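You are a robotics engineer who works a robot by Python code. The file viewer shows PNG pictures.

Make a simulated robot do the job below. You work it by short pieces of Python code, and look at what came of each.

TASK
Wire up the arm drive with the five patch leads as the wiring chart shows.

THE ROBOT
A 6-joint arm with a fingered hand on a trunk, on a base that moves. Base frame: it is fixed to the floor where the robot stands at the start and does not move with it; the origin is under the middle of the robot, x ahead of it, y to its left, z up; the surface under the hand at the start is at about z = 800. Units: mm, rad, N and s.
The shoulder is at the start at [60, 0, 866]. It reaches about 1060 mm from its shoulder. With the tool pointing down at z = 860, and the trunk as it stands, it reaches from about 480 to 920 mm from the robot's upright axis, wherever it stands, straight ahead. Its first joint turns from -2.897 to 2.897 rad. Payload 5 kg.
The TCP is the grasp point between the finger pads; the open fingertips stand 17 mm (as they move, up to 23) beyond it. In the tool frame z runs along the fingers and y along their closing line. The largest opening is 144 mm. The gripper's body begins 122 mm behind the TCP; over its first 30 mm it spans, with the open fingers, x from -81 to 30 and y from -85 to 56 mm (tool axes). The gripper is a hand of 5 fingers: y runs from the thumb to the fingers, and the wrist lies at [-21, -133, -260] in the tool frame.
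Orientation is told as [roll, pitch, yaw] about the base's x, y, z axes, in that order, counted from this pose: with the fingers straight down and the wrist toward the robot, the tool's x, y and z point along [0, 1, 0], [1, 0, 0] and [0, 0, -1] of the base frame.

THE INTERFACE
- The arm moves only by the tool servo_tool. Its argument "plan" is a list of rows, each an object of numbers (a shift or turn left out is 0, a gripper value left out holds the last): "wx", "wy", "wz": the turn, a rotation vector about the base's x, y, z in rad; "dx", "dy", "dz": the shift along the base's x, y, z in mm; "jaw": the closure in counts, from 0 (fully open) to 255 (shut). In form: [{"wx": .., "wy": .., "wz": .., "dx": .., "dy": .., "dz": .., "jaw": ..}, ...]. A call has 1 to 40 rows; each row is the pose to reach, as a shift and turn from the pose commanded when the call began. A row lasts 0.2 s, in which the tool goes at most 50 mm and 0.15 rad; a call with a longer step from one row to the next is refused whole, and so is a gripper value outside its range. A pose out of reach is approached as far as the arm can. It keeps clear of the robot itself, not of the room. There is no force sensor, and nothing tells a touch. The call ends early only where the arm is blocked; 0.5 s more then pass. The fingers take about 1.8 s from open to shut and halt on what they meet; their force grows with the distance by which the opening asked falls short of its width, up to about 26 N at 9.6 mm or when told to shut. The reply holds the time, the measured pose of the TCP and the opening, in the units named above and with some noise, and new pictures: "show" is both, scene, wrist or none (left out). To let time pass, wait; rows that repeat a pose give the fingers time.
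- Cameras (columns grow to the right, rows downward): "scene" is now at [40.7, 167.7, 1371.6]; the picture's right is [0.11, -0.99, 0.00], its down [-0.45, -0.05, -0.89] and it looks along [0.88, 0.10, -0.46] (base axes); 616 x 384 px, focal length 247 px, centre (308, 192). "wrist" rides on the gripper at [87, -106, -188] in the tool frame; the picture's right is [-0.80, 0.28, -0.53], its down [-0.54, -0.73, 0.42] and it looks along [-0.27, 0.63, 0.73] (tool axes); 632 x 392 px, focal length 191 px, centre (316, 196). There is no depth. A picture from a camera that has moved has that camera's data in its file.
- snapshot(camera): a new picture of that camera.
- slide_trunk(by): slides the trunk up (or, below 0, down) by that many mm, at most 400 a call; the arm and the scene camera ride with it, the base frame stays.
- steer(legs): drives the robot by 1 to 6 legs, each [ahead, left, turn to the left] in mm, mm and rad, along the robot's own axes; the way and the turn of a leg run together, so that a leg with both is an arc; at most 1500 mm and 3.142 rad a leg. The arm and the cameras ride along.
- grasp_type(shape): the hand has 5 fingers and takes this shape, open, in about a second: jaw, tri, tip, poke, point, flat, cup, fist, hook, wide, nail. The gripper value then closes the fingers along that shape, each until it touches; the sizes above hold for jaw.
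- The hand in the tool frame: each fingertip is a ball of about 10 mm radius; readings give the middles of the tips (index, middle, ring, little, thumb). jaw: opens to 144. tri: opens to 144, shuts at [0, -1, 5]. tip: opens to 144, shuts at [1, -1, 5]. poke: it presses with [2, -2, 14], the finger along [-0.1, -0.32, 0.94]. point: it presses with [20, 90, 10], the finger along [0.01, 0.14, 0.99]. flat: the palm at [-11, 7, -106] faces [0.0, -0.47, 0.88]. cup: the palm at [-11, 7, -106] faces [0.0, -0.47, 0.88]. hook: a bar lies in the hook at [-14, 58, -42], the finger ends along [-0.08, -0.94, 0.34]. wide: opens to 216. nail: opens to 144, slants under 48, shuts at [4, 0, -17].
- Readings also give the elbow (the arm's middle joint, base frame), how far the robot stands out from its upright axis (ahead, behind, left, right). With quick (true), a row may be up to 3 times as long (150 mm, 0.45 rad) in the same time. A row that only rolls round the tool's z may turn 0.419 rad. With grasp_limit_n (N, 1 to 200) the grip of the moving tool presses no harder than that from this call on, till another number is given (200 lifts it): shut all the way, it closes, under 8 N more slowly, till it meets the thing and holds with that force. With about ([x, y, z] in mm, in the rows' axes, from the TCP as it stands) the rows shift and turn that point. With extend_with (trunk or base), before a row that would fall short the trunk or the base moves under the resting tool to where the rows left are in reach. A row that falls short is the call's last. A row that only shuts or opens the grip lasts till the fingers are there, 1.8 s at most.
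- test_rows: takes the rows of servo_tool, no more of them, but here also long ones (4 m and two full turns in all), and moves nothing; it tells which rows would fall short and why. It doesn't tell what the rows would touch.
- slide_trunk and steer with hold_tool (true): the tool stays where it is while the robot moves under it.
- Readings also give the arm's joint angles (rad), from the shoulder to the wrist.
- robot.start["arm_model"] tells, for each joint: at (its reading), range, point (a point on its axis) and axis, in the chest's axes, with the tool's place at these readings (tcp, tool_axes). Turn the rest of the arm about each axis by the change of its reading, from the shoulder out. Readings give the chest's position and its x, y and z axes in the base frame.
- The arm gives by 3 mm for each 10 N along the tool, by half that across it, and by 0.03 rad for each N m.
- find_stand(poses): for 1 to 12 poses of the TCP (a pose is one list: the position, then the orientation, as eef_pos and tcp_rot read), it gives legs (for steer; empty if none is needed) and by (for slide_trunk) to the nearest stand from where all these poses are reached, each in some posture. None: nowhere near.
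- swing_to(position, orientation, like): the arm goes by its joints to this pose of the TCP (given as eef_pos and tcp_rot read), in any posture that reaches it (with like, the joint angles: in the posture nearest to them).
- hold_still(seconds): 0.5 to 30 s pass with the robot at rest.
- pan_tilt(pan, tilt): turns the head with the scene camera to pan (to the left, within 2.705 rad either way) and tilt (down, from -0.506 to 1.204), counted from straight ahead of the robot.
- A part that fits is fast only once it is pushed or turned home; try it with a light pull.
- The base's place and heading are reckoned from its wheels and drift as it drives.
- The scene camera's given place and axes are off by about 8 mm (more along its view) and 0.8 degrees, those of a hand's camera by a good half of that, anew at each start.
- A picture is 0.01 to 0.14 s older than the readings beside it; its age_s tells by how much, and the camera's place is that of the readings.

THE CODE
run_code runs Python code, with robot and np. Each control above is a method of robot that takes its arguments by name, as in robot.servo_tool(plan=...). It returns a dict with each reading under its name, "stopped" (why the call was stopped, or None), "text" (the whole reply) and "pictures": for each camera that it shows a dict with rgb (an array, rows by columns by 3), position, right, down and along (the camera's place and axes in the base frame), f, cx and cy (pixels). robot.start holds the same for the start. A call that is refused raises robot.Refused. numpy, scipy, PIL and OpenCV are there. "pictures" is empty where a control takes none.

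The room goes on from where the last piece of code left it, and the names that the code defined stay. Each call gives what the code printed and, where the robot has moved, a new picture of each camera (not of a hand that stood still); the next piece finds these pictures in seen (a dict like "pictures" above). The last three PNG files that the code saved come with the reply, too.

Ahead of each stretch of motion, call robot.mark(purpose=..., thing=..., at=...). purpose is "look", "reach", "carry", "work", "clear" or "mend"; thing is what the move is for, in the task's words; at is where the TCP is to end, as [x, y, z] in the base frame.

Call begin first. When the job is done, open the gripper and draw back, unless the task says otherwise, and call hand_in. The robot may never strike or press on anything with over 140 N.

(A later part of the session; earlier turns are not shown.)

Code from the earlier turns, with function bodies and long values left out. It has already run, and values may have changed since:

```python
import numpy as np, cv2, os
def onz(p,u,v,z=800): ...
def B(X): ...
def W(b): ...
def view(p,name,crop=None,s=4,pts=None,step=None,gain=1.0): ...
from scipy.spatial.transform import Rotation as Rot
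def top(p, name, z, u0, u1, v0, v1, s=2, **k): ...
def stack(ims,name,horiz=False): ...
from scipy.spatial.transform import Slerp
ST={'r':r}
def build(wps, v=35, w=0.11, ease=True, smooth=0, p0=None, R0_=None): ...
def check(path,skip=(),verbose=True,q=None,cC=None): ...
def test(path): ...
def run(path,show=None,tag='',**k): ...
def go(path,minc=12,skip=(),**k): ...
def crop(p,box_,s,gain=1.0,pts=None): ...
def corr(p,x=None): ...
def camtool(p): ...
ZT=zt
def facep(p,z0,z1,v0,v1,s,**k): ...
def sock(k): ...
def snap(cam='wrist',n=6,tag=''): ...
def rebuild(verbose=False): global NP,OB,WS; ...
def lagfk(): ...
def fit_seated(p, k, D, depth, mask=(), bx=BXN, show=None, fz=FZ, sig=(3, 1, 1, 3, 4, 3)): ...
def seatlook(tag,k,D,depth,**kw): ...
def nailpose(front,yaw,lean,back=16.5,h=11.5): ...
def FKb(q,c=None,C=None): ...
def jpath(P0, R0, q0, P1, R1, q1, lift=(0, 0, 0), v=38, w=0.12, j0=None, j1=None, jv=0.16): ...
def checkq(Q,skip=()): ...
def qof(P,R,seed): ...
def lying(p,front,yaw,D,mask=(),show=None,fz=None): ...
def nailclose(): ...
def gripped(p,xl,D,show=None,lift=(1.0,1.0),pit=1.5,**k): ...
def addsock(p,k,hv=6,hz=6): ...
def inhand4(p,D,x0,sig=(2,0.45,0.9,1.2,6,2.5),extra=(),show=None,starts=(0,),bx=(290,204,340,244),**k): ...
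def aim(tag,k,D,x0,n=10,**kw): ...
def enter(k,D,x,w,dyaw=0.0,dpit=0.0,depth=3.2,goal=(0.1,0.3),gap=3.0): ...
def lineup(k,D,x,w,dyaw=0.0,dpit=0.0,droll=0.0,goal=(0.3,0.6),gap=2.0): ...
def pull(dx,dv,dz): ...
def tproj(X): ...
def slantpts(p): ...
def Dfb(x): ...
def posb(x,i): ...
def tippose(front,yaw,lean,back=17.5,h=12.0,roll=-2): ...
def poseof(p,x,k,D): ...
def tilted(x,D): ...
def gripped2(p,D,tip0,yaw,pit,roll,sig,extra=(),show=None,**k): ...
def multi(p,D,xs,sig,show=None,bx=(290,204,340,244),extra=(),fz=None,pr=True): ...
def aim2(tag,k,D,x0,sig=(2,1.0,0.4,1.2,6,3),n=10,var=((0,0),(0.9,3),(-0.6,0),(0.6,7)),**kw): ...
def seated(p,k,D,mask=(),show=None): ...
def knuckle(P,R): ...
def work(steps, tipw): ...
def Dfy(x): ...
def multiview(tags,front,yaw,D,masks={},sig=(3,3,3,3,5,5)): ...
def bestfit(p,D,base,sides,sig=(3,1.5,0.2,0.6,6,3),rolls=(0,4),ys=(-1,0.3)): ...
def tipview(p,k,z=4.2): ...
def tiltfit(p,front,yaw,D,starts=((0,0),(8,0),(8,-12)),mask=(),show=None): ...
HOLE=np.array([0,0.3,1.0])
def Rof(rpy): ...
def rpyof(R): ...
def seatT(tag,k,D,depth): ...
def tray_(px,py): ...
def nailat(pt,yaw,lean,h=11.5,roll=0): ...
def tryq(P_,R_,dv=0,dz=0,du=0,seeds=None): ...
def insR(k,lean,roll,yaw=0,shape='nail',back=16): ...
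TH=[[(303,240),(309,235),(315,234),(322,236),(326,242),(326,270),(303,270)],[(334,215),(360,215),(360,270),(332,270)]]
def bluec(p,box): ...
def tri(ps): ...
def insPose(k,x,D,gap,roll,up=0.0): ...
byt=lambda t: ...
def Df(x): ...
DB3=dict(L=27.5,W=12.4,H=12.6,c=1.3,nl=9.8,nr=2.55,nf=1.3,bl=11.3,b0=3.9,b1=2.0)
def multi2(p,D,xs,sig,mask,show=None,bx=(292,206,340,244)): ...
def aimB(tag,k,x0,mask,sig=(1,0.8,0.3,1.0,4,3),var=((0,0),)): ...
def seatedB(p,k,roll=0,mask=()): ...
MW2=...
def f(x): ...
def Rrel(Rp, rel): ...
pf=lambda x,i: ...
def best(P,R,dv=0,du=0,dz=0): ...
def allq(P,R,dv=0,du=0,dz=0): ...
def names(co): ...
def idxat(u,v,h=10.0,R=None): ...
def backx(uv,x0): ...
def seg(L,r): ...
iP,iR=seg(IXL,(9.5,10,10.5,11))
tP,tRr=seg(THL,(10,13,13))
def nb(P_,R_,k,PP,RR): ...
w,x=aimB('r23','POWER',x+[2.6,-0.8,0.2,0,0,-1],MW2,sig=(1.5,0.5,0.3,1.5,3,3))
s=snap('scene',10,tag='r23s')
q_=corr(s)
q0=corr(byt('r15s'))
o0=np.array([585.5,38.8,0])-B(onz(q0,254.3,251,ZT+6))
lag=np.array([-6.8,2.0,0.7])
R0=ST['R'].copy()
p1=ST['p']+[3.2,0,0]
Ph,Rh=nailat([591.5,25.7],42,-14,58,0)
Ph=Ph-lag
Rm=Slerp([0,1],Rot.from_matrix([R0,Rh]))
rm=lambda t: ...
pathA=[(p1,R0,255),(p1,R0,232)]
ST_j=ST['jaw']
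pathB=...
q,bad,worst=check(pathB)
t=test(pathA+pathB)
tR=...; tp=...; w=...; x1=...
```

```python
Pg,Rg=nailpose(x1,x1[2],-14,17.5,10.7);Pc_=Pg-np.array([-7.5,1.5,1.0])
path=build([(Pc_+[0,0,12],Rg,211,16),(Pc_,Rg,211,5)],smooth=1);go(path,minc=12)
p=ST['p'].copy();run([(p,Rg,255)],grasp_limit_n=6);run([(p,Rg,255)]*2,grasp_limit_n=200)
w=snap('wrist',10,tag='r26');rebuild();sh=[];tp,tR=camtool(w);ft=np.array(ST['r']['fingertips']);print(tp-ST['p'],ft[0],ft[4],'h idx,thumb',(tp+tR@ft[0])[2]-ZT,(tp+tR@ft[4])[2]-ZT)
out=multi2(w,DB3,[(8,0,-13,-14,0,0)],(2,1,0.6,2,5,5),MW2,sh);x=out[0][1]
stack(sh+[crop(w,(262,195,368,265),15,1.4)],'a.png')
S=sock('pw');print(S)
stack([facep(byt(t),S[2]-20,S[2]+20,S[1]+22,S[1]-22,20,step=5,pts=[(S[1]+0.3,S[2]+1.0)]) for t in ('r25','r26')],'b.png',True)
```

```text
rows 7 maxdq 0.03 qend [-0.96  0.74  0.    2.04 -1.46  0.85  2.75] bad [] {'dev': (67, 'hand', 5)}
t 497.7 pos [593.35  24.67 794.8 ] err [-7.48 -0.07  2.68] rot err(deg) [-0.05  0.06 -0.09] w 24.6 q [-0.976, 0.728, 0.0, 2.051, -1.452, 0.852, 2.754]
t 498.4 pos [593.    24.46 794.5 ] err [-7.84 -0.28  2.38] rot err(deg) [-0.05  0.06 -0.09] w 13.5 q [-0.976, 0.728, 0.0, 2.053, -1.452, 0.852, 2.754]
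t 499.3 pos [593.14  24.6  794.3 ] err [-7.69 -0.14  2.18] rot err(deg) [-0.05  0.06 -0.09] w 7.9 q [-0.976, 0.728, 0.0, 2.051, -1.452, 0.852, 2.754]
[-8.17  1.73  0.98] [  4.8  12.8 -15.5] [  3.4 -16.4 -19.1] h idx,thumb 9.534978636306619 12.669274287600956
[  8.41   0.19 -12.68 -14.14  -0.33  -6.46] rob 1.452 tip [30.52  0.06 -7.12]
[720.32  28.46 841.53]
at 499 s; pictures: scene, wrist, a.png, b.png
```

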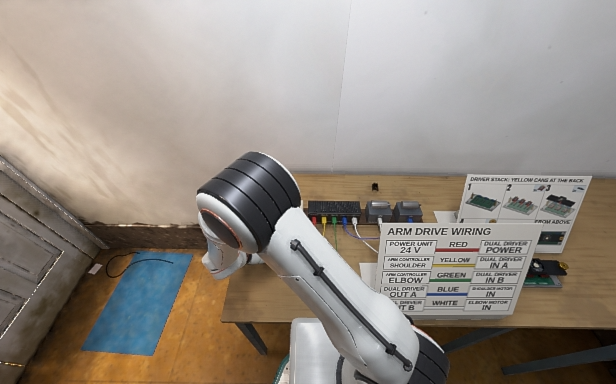

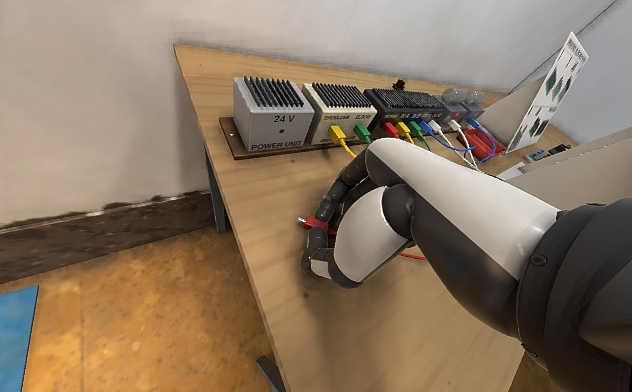

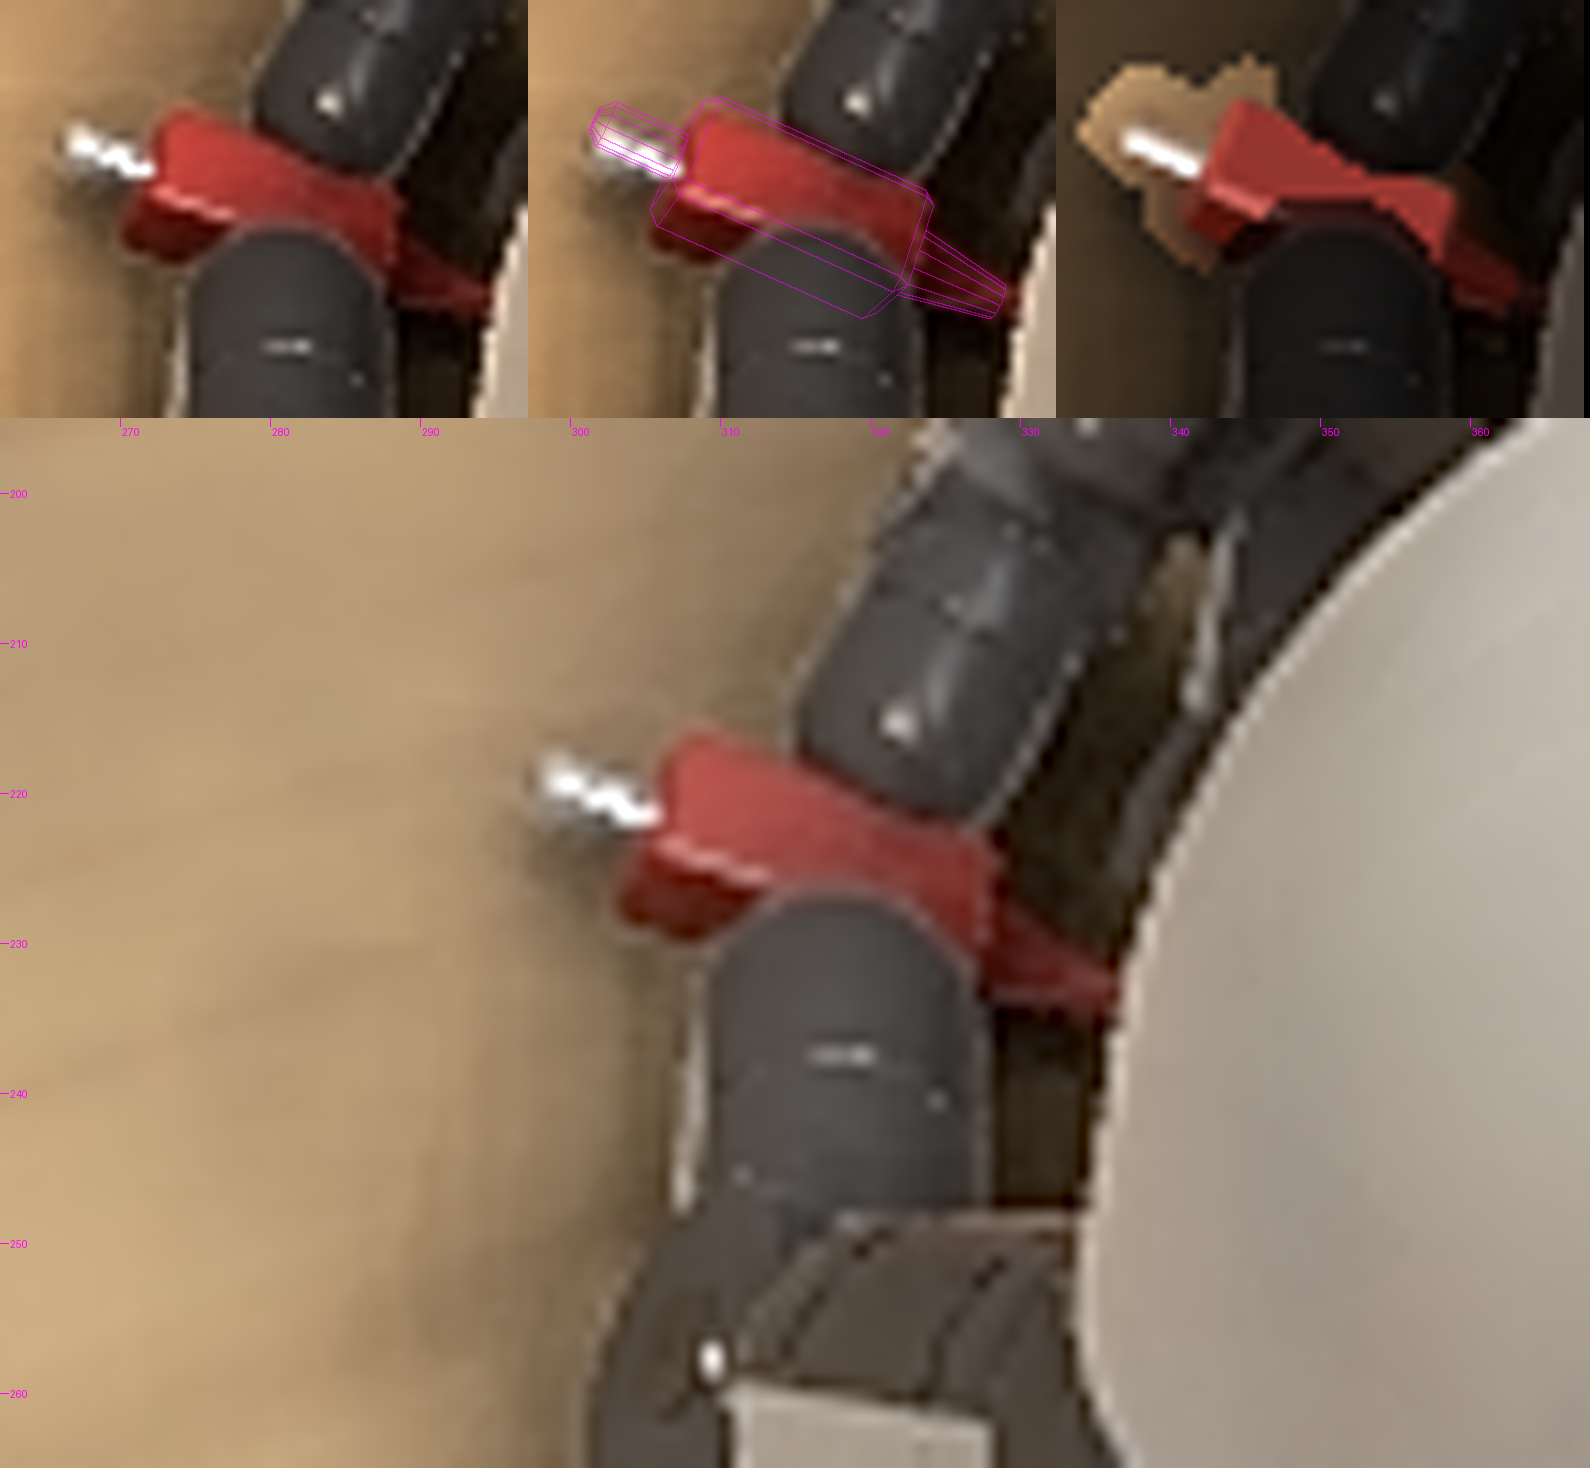

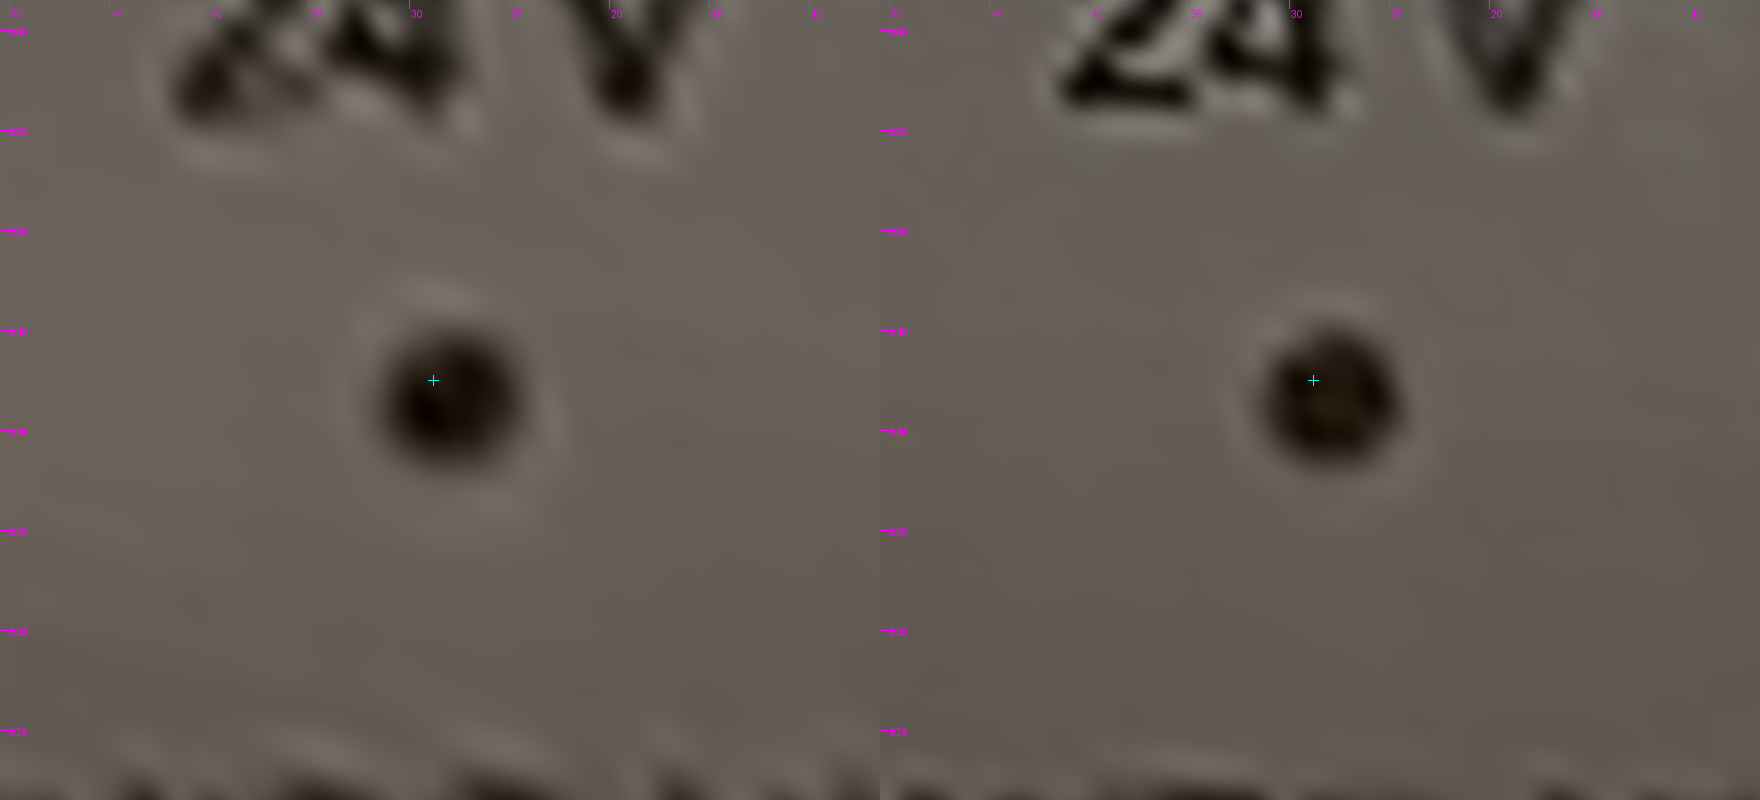

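```python
sh=[];w=byt('r26')
out=multi2(w,DB3,[(8.6,-1.2,-12.6,-14,-2,2),(8.6,-1.2,-12.6,-14,-2,-3)],(2,1,0.5,1.5,5,5),MW2,sh);xc=out[0][1];stack(sh,'b.png')
Pi,Ri=insPose('pw',xc,DB3,8,0);Pi=Pi+[0,-0.4,-0.3]-np.array([-7.5,1.8,0.5]);print(Pi,best(Pi,Ri))
p0=ST['p'].copy();R0=ST['R'].copy();Rm=Slerp([0,1],Rot.from_matrix([R0,Ri]));rm=lambda t:Rm(t).as_matrix()
path=build([(p0+[0,0,16],R0,255,8),(np.array([640,26,832.]),rm(0.5),255,16),(Pi+[-14,0,3],Ri,255,14),(Pi,Ri,255,7)],smooth=1)
robot.mark(purpose='carry',thing='red lead, second plug',at=W(Pi).tolist())
go(path,minc=12)
w,x=aimB('r27','pw',xc,MW2,sig=(1,0.8,0.4,1.5,3,3),var=((0,0),(0.7,2)))
```

```text
[  8.62  -0.72 -12.45 -13.62  -2.65   1.1 ] rob 1.407 tip [30.76 -1.78 -7.08]
[  8.61  -0.64 -12.41 -13.65  -2.6    0.34] rob 1.406 tip [30.74 -1.67 -7.04]
[691.56  26.4  827.64] ([-0.83, 0.98, 0.0, 1.39, -1.02, 1.5, 2.43], [(15, 'dev', 'hand'), (233, 'chart', 'upper'), (255, 'wall', 'cam')])
rows 13 maxdq 0.10 qend [-0.83  0.98  0.    1.38 -1.02  1.5   2.42] bad [] {'dev': (15, 'hand', 12)}
t 502.4 pos [686.33  27.35 828.4 ] err [-5.23  0.96  0.76] rot err(deg) [-0.12 -0.15  0.03] w 6.7 q [-0.841, 0.965, 0.0, 1.403, -1.016, 1.491, 2.443]
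rot [-0.12 -0.14 -0.11] w 6.7 [5.1, 11.6, -16.0] [3.8, -16.0, -18.2]
[  8.65  -1.13 -12.27 -13.38  -1.64   3.87] rob 1.211 tip [30.83 -1.78 -7.  ]
[  8.37  -0.2  -12.3  -13.11   0.38  -3.17] rob 1.318 tip [30.57 -0.05 -7.13]
tip-sock [-6.81  0.41 -0.18] yaw -1.4 up 0.4 roll 3.8 TCP-sock [-35.13   0.12 -14.33] lag [-6.37  2.17 -0.44]
at 502 s; pictures: scene, wrist, b.png, a.png
```

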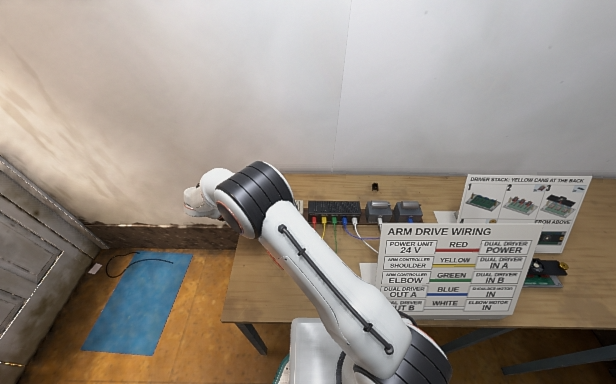

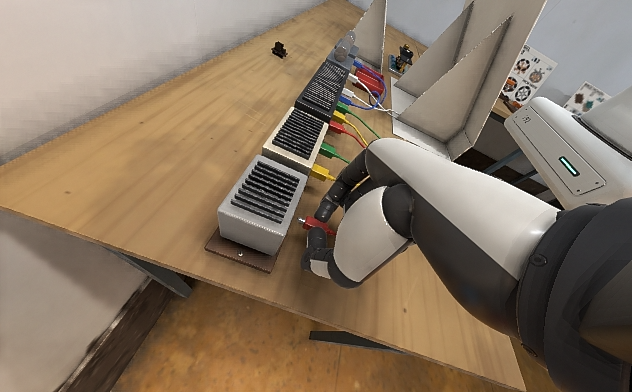

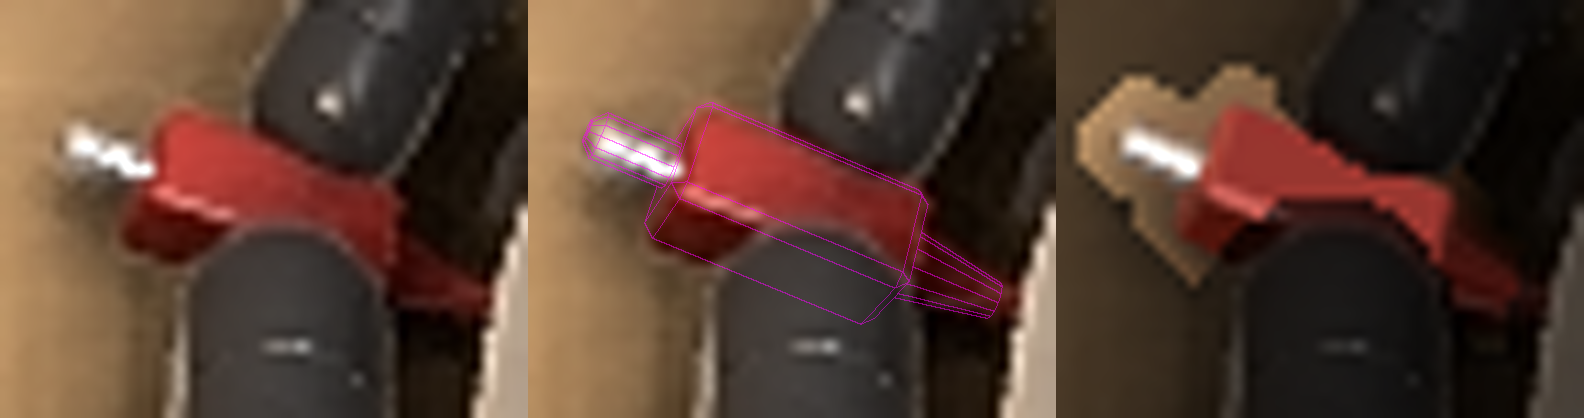

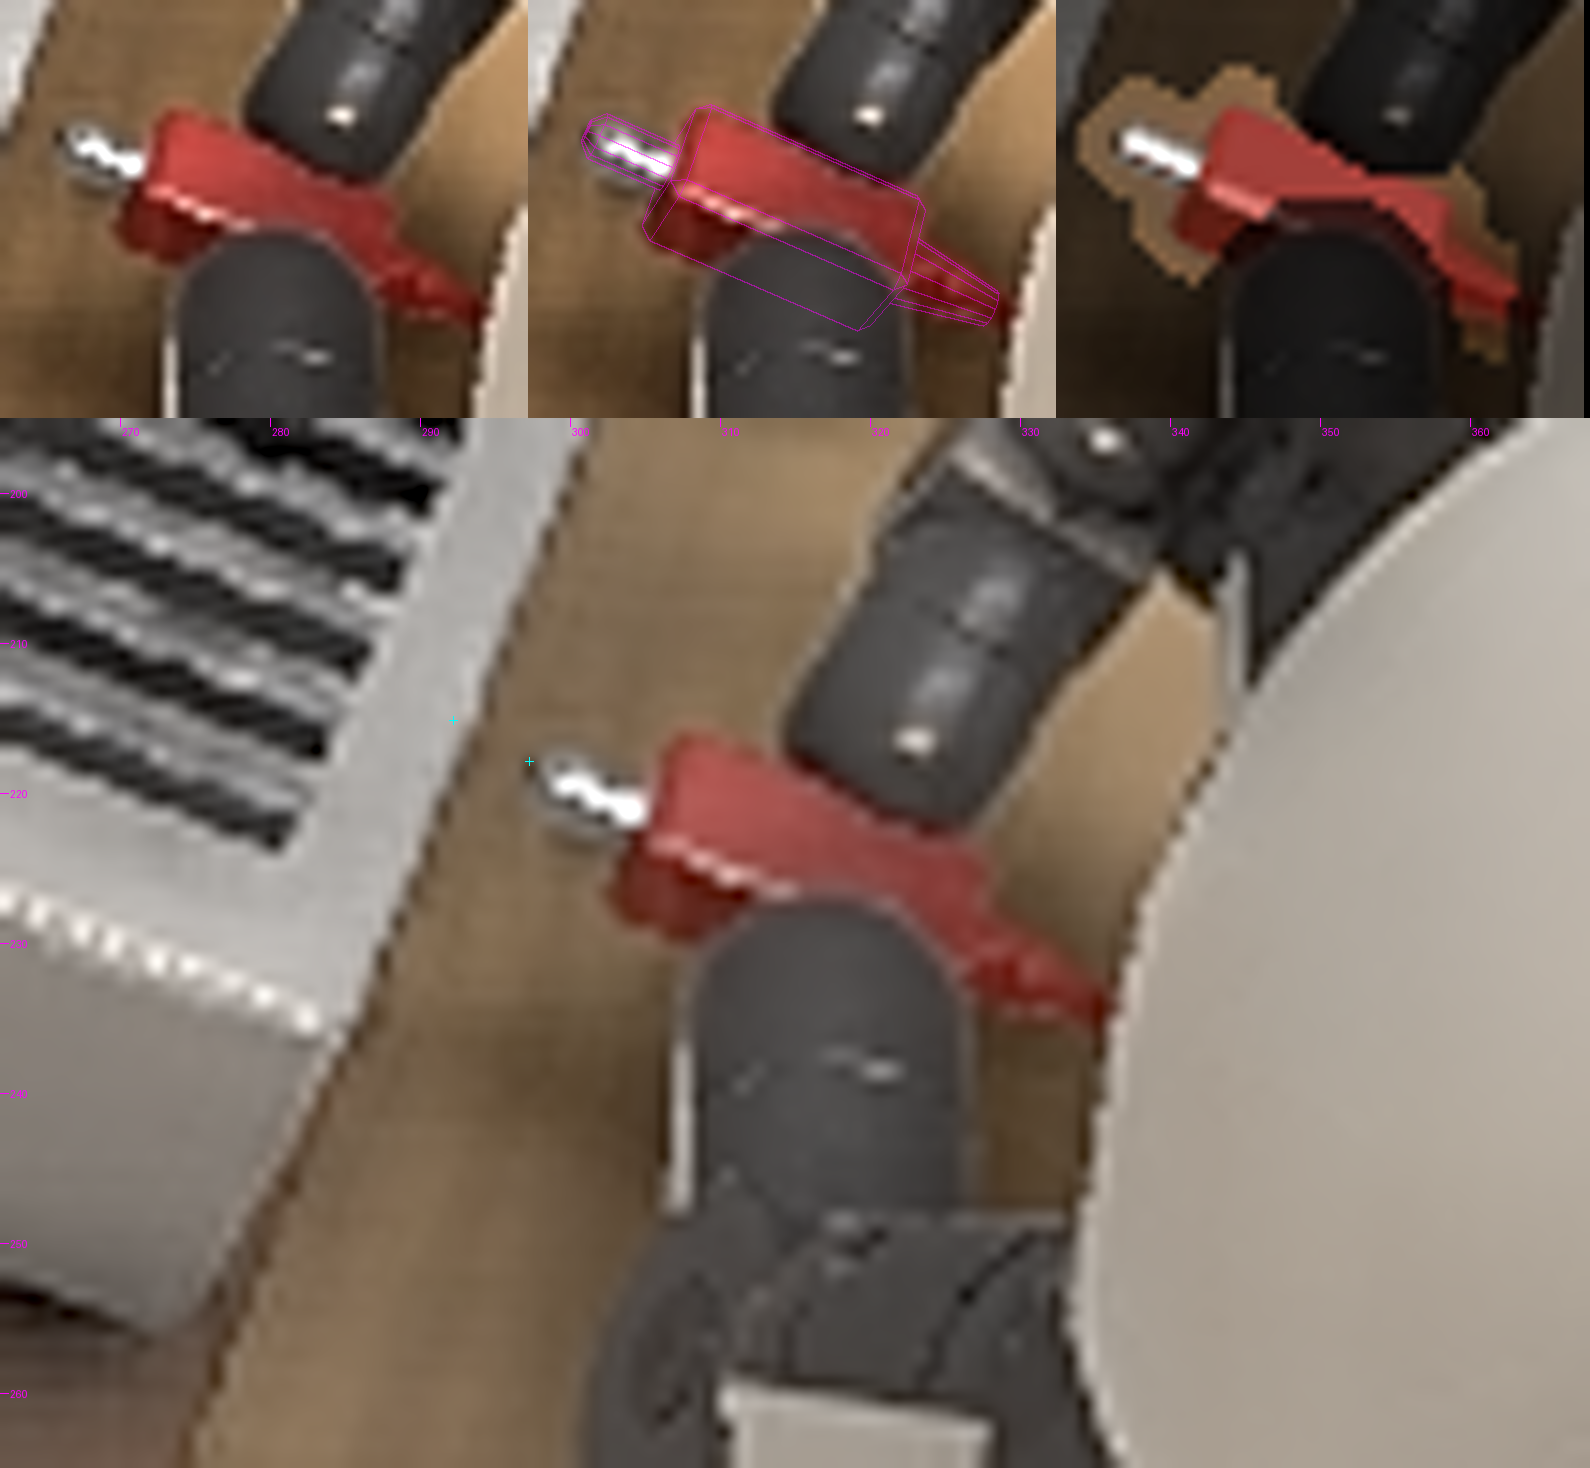

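```python
robot.mark(purpose='work',thing='red plug into POWER UNIT 24 V',at=W(ST['p']+[17,0,1]).tolist())
lineup('pw',DB3,x,w,dyaw=0.9,goal=(-0.1,1.2),gap=2.5)
w,x=aimB('r28','pw',x+[0,-0.3,0,0,0,1],MW2,sig=(1,0.8,0.4,1.5,3,3))
top(w,'b.png',870,700,800,90,-140,s=7,step=10,gain=1.0)
```

```text
t 503.4 pos [689.66  27.01 829.8 ] err [-6.22  1.55  0.78] rot err(deg) [-0.12 -0.1  -0.01] w 6.8 q [-0.838, 0.963, 0.0, 1.4, -1.025, 1.487, 2.429]
rot [-0.15 -0.1  -0.13] w 6.8 [5.1, 11.6, -16.0] [3.8, -16.0, -18.2]
[  8.55  -1.33 -12.23 -12.96  -1.49   5.21] rob 1.231 tip [30.76 -1.93 -7.11]
tip-sock [-2.6   0.67  1.87] yaw -0.7 up 0.8 roll 5.0 TCP-sock [-30.84  -0.21 -12.35] lag [-6.4   2.77  0.15]
at 503 s; pictures: scene, wrist, a.png, b.png
```

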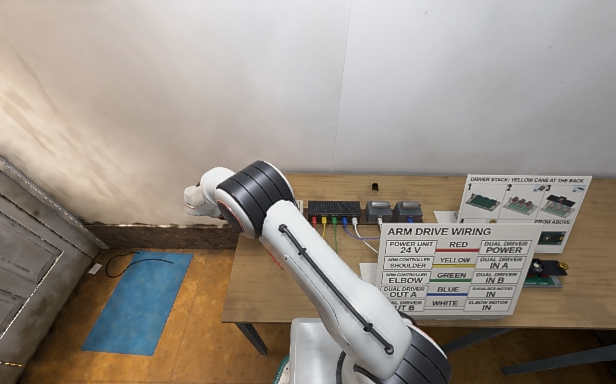

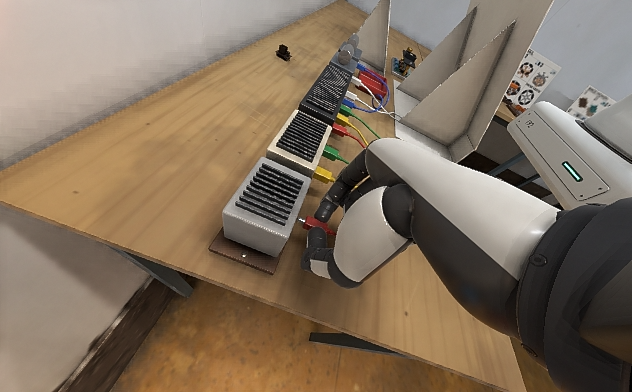

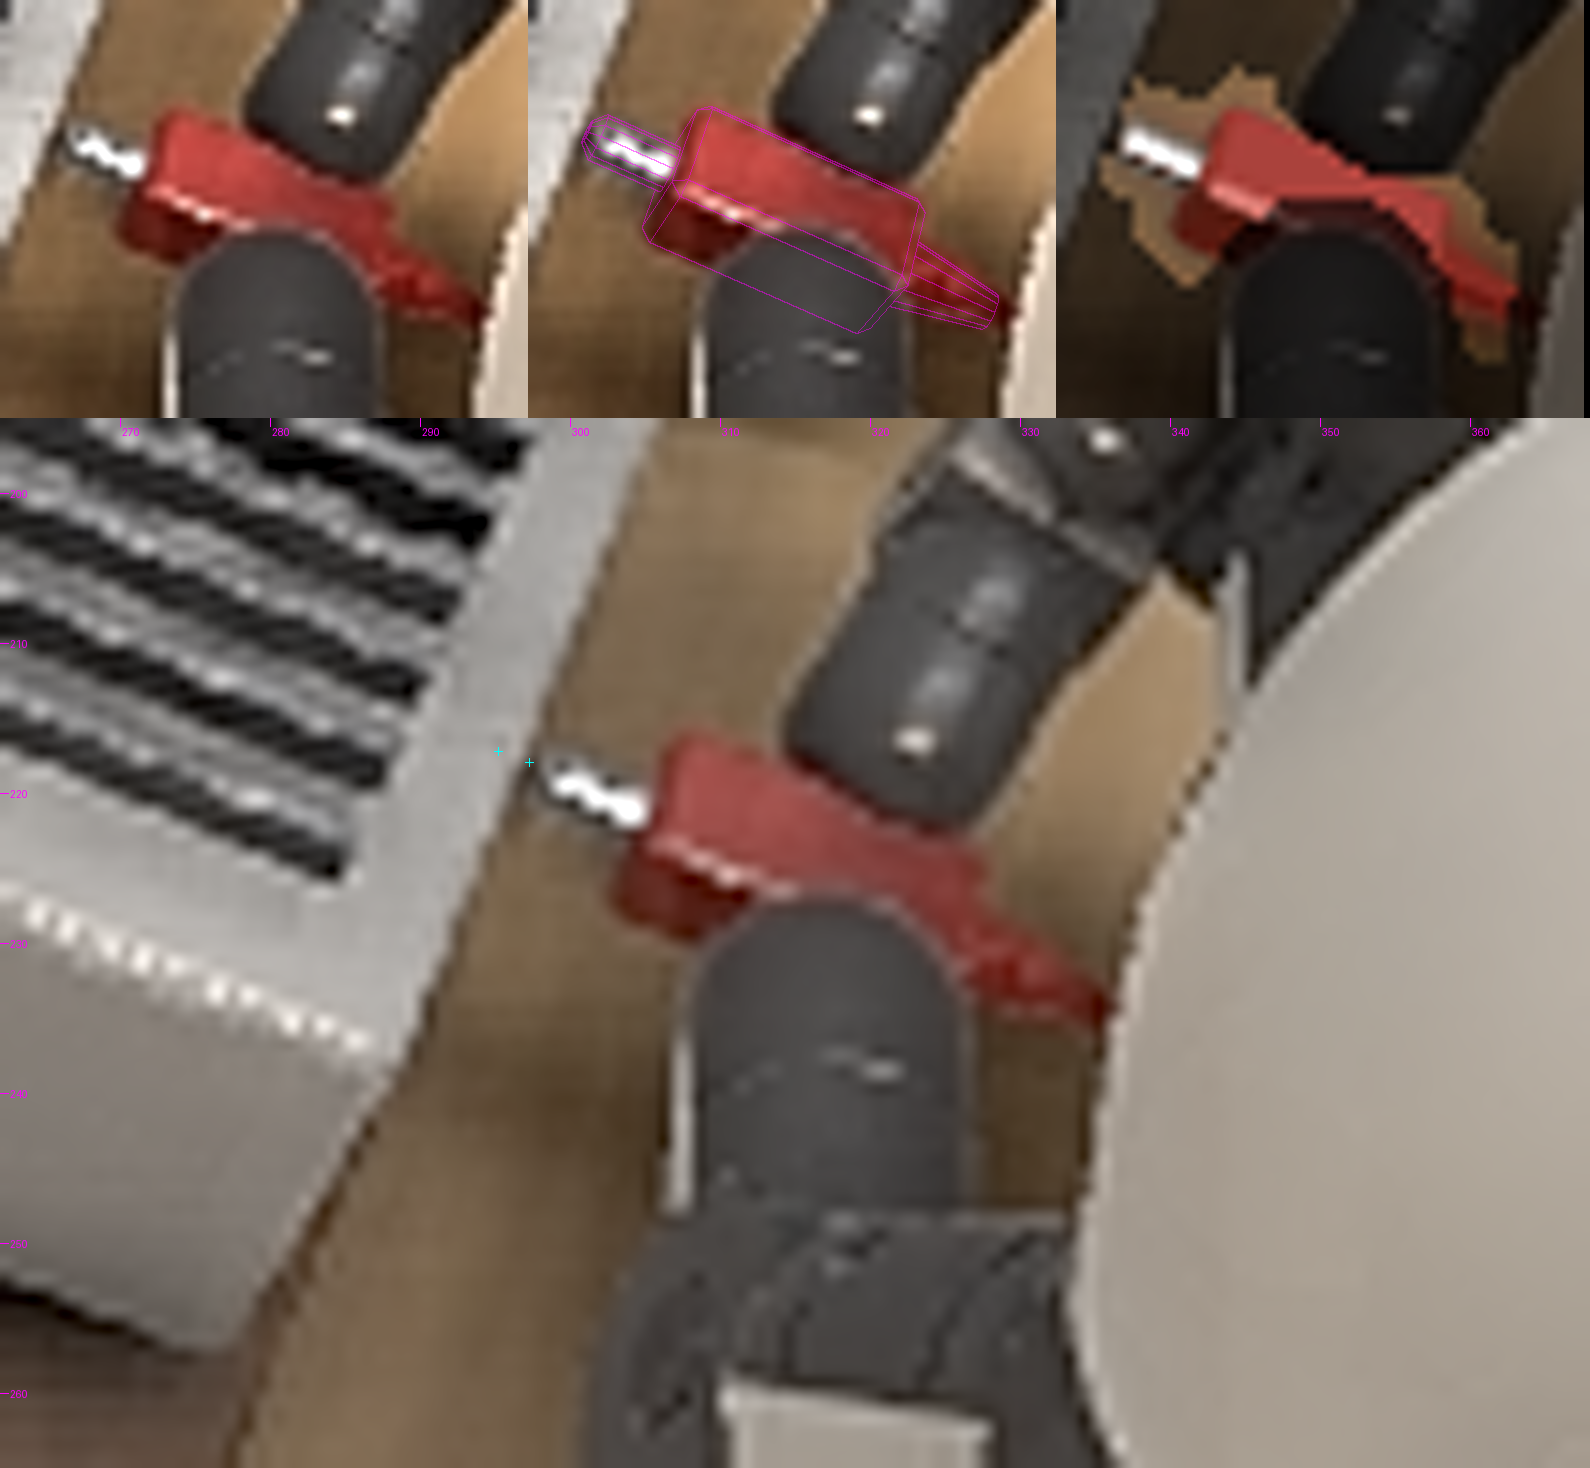

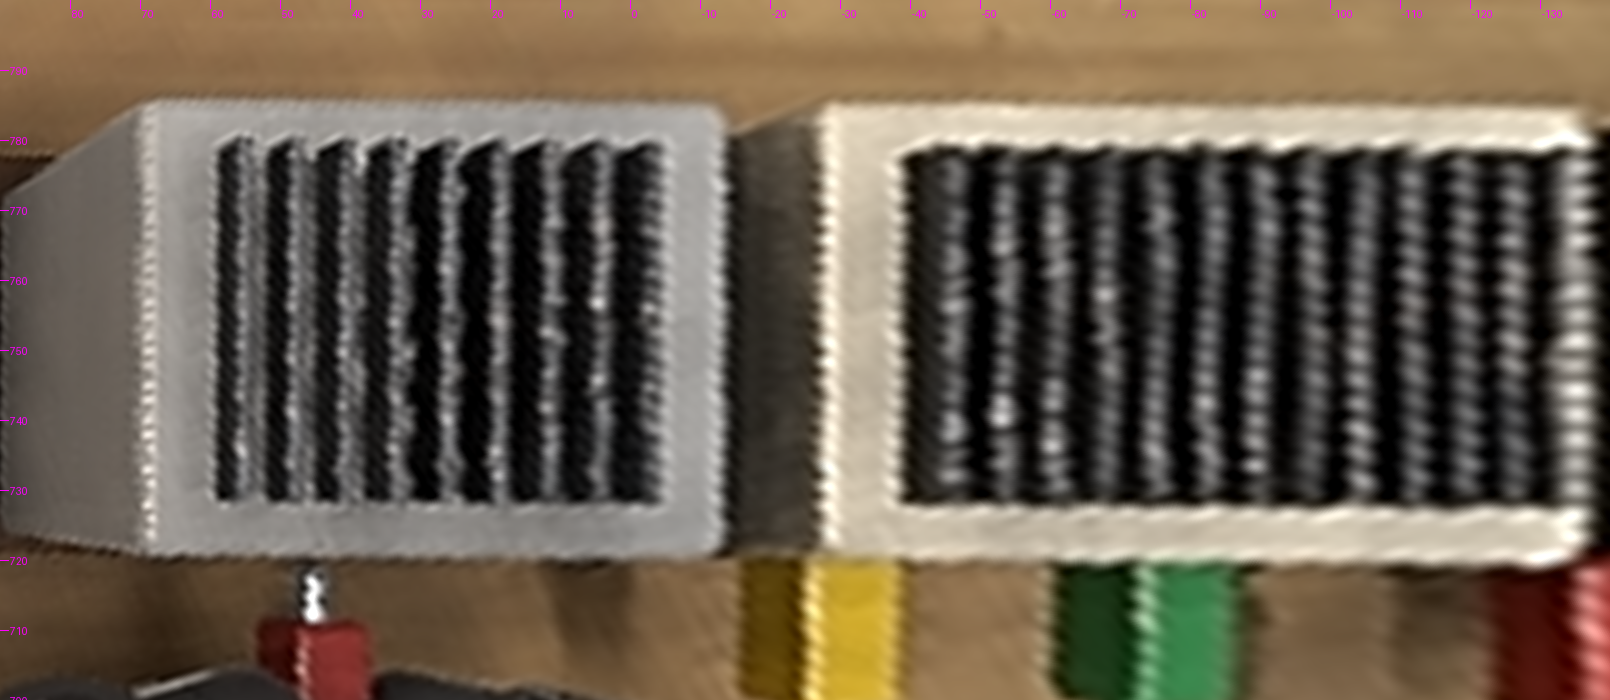

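```python
import inspect
print(ST['p'],ST['jaw'],HOLE,sock('pw'),x,w)
```

```text
[695.88  25.45 829.02] 255.0 [0.  0.3 1. ] [720.32  28.43 841.51] [  8.55  -1.33 -12.23 -12.96  -1.49   5.21] {'position': array([ 425.93,  610.86, 1032.3 ]), 'right': array([-0.47, -0.82,  0.33]), 'down': array([-0.81,  0.24, -0.54]), 'along': array([ 0.36, -0.52, -0.77]), 'f': 191.2, 'cx': 316.0, 'cy': 196.0, 'age_s': 0.037, 'rgb': array([[[221. , 196.7, 185. ],
        [219.9, 196. , 184.8],
        [219.3, 195.4, 184.5],
        ...,
        [154.9, 156.5, 160.7],
        [155.5, 156.9, 161. ],
        [155.1, 156.4, 160.9]],

       [[219.6, 195.4, 183.8],
        [219. , 195.1, 183.8],
        [218.1, 194.8, 183.6],
        ...,
        [155.5, 157.3, 161. ],
        [154.9, 156.5, 160.4],
        [154.2, 155.1, 159.6]],

       [[219.3, 195.4, 183.5],
        [218.5, 194.9, 183.2],
        [217.8, 194.3, 183.1],
        ...,
        [155.3, 157. , 160.9],
        [155.4, 156.9, 160.8],
        [155.5, 156.9, 160.9]],

       ...,

       [[173.2, 152. , 132.4],
        [173.2, 152.3, 132.3],
        [173.2, 152.4, 132. ],
        ...,
        [ 12. ,   7.2,   5.1],
        [  2. ,   0. ,   0. ],
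        [  3.3,   2. ,   1.8]],

       [[173.1, 151.9, 132.3],
        [173.4, 152.3, 132.6],
        [174.2, 153.3, 133.1],
        ...,
        [ 11.9,   6.8,   5.2],
        [  1.8,   0. ,   0. ],
        [  3. ,   1.7,   1.4]],

       [[173.6, 151.8, 132.2],
        [173.4, 152. , 132.2],
        [174.3, 153.4, 133.4],
        ...,
        [ 12.2,   7.3,   5.4],
        [  2.7,   0.4,   0.1],
        [  3.4,   1.8,   1.6]]], shape=(392, 632, 3), dtype=float32), 'cam': 'wrist', 'tag': 'r28', 'r': {'stopped': None, 'time_s': 503.4, 'eef_pos': [468.564574187061, 506.7561649575303, 829.7999999999997], 'tcp_rot': [0.23999999999999994, -0.0020000000000000018, -0.821756959940162], 'width': 6.8, 'shape': 'nail', 'fingertips': [[5.1, 11.6, -16.0], [-12.2, -3.6, -84.9], [-34.8, -6.1, -93.3], [-52.6, -7.5, -100.9], [3.8, -16.0, -18.2]], 'joint angles': [-0.838, 0.963, 0.0, 1.4, -1.025, 1.487, 2.429], 'elbow': [333.4, 231.5, 1341.9], "joints allow a turn about the tool's z of": [1.222, -2.094], 'trunk travel left (down, up)': [-583.0, 7.0], 'robot x, y, heading': [np.float64(312.2787578634793), np.float64(-123.89597657222892), np.float64(0.7922430400598379)], 'stands out': [617.0, 319.0, 534.0, 319.0], 'chest position': [310.67225707774156, -120.99957272859382, 1173.6999999999996], 'chest axes': [[0.7040088081296416, 0.710180905175492, -0.0009999999999999996], [-0.7101809051754921, 0.7040088081296414, -0.0017999999999999993], [-0.0006044845669899471, 0.0019986491458660206, 0.9999999999999997]], 'head pan, tilt': [0.0, 0.852]}, 'cmd': (array([695.88,  25.45, 829.02]), array([[ 0.97, -0.04,  0.24],
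       [-0.04, -1.  , -0.01],
       [ 0.24,  0.  , -0.97]])), 'stand': 4, 'fix': {'rgb': array([[[221. , 196.7, 185. ],
        [219.9, 196. , 184.8],
        [219.3, 195.4, 184.5],
        ...,
        [154.9, 156.5, 160.7],
        [155.5, 156.9, 161. ],
        [155.1, 156.4, 160.9]],

       [[219.6, 195.4, 183.8],
        [219. , 195.1, 183.8],
        [218.1, 194.8, 183.6],
        ...,
        [155.5, 157.3, 161. ],
        [154.9, 156.5, 160.4],
        [154.2, 155.1, 159.6]],

       [[219.3, 195.4, 183.5],
        [218.5, 194.9, 183.2],
        [217.8, 194.3, 183.1],
        ...,
        [155.3, 157. , 160.9],
        [155.4, 156.9, 160.8],
        [155.5, 156.9, 160.9]],

       ...,

       [[173.2, 152. , 132.4],
        [173.2, 152.3, 132.3],
        [173.2, 152.4, 132. ],
        ...,
        [ 12. ,   7.2,   5.1],
        [  2. ,   0. ,   0. ],
        [  3.3,   2. ,   1.8]],

       [[173.1, 151.9, 132.3],
        [173.4, 152.3, 132.6],
        [174.2, 153.3, 133.1],
        ...,
        [ 11.9,   6.8,   5.2],
        [  1.8,   0. ,   0. ],
        [  3. ,   1.7,   1.4]],

       [[173.6, 151.8, 132.2],
        [173.4, 152. , 132.2],
        [174.3, 153.4, 133.4],
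        ...,
        [ 12.2,   7.3,   5.4],
        [  2.7,   0.4,   0.1],
        [  3.4,   1.8,   1.6]]], shape=(392, 632, 3), dtype=float32), 'position': array([ 415.12,  621.44, 1039.5 ]), 'right': array([-0.46, -0.82,  0.33]), 'down': array([-0.81,  0.24, -0.54]), 'along': array([ 0.36, -0.52, -0.77]), 'f': 191.2, 'cx': 316.0, 'cy': 196.0, 'cam': 'wrist', 'done': 1, 'Rb': array([[-0.91, -0.4 , -0.11],
       [-0.25,  0.74, -0.63],
       [ 0.33, -0.54, -0.77]]), 'Pb': array([ 732.96,  145.89, 1039.5 ])}, 'wm': (array([[-0., -0., -0., ...,  0.,  0.,  0.],
       [-0., -0., -0., ...,  0.,  0.,  0.],
       [-0., -0., -0., ...,  0.,  0.,  0.],
       ...,
       [ 0.,  0.,  0., ...,  0.,  0.,  0.],
       [ 0.,  0.,  0., ...,  0.,  0.,  0.],
       [ 0.,  0.,  0., ...,  0.,  0.,  0.]], shape=(640, 1120), dtype=float16), array([[False, False, False, ..., False, False, False],
       [False, False, False, ..., False, False, False],
       [False, False, False, ..., False, False, False],
       ...,
       [False, False, False, ..., False, False, False],
       [False, False, False, ..., False, False, False],
       [False, False, False, ..., False, False, False]], shape=(640, 1120)), array([[0.81, 0.81, 0.81, ..., 0.06, 0.06, 0.06],
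       [0.82, 0.81, 0.81, ..., 0.06, 0.06, 0.06],
       [0.82, 0.81, 0.81, ..., 0.06, 0.06, 0.06],
       ...,
       [0.48, 0.48, 0.48, ..., 0.05, 0.05, 0.05],
       [0.48, 0.48, 0.48, ..., 0.05, 0.05, 0.05],
       [0.48, 0.48, 0.48, ..., 0.05, 0.05, 0.05]], shape=(640, 1120), dtype=float16), array([[-0.91, -0.4 , -0.11],
       [-0.25,  0.74, -0.63],
       [ 0.33, -0.54, -0.77]]), array([ 732.9 ,  144.13, 1039.86]), np.float64(799.7683093629968))}
at 503 s; pictures: none, as the robot has not moved
```

```python
robot.mark(purpose='work',thing='red plug into POWER UNIT 24 V',at=[float(a) for a in W(np.array([702,26,829]))])
r=work([(1.2,-0.6,-0.5,0,0,0),(2.6,-0.8,-0.65,0,0,0),(4.2,-0.8,-0.65,0,0,0),(6.0,-0.8,-0.65,0,0,0)],sock('pw')+HOLE)
w,x=aimB('r29','pw',x,MW2,sig=(1,0.8,0.4,1.5,3,3))
```

```text
t 504.7 pos [694.75  24.19 828.7 ] err [-7.12 -0.47  0.33] rot err(deg) [-0.23 -0.09 -0.01] w 7.9 q [-0.829, 0.97, 0.0, 1.389, -1.03, 1.491, 2.421]
rot [-0.19 -0.14 -0.13] w 7.9 [4.4, 13.7, -15.8] [3.2, -15.8, -19.3]
[  7.97  -1.04 -12.27 -13.49  -1.79   2.13] rob 1.317 tip [30.13 -1.75 -6.95]
tip-sock [ 1.82 -1.07  1.47] yaw -0.4 up 0.3 roll 1.9 TCP-sock [-25.83  -1.8  -12.46] lag [-7.38  1.97  0.68]
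at 505 s; pictures: scene, wrist, a.png
```

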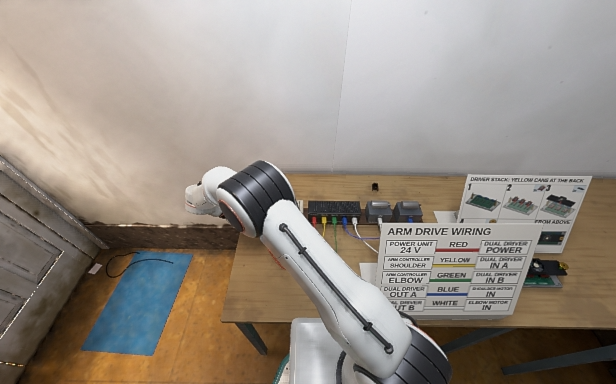

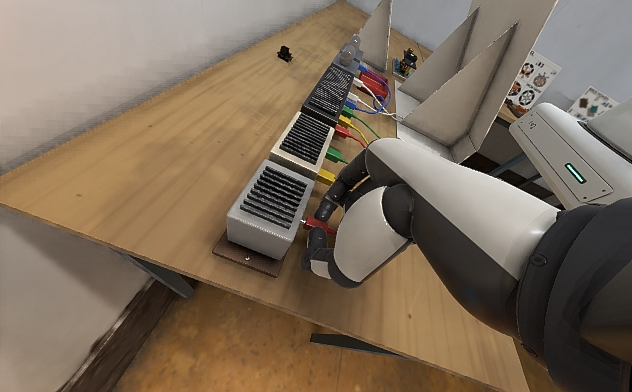

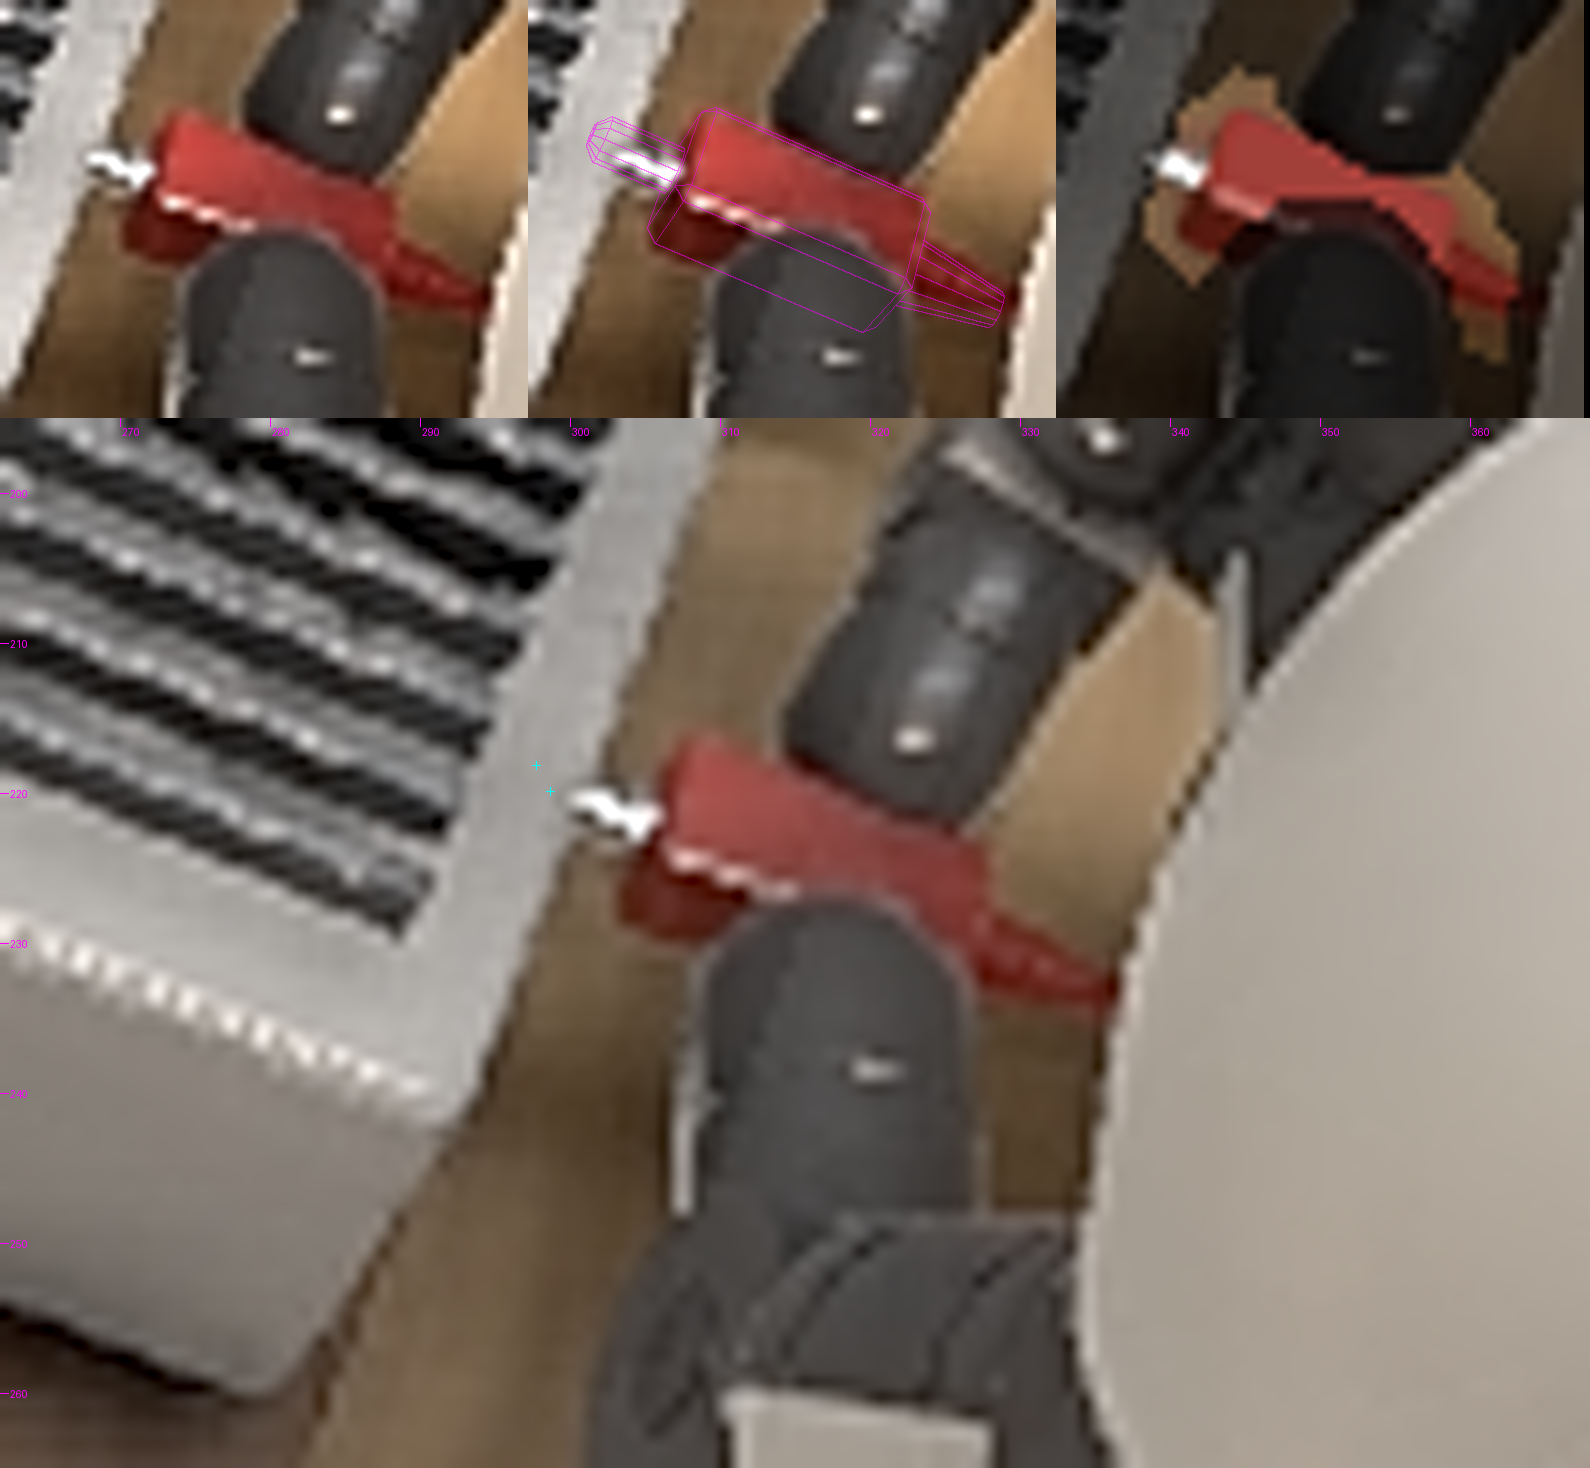

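```python
r=work([(0.8,0.6,-0.2,0,0,0),(2.2,0.7,-0.3,0,0,0),(3.8,0.7,-0.3,0,0,0)],sock('pw')+HOLE)
w,x=aimB('r30','pw',x,MW2,sig=(1,0.8,0.4,1.5,3,3))
```

```text
t 505.6 pos [697.58  25.75 829.4 ] err [-8.1   0.4   1.33] rot err(deg) [-0.19 -0.38 -0.24] w 6.7 q [-0.827, 0.977, 0.0, 1.377, -1.031, 1.494, 2.416]
rot [-0.16 -0.18 -0.16] w 6.7 [4.2, 12.7, -15.9] [3.2, -15.6, -18.0]
[  7.46  -0.59 -12.38 -13.75  -2.89   4.37] rob 1.113 tip [29.57 -1.74 -6.97]
tip-sock [ 3.58 -0.57  0.97] yaw 0.7 up 0.1 roll 4.2 TCP-sock [-23.52  -1.29 -12.86] lag [-8.88  1.76  0.57]
at 506 s; pictures: scene, wrist, a.png
```

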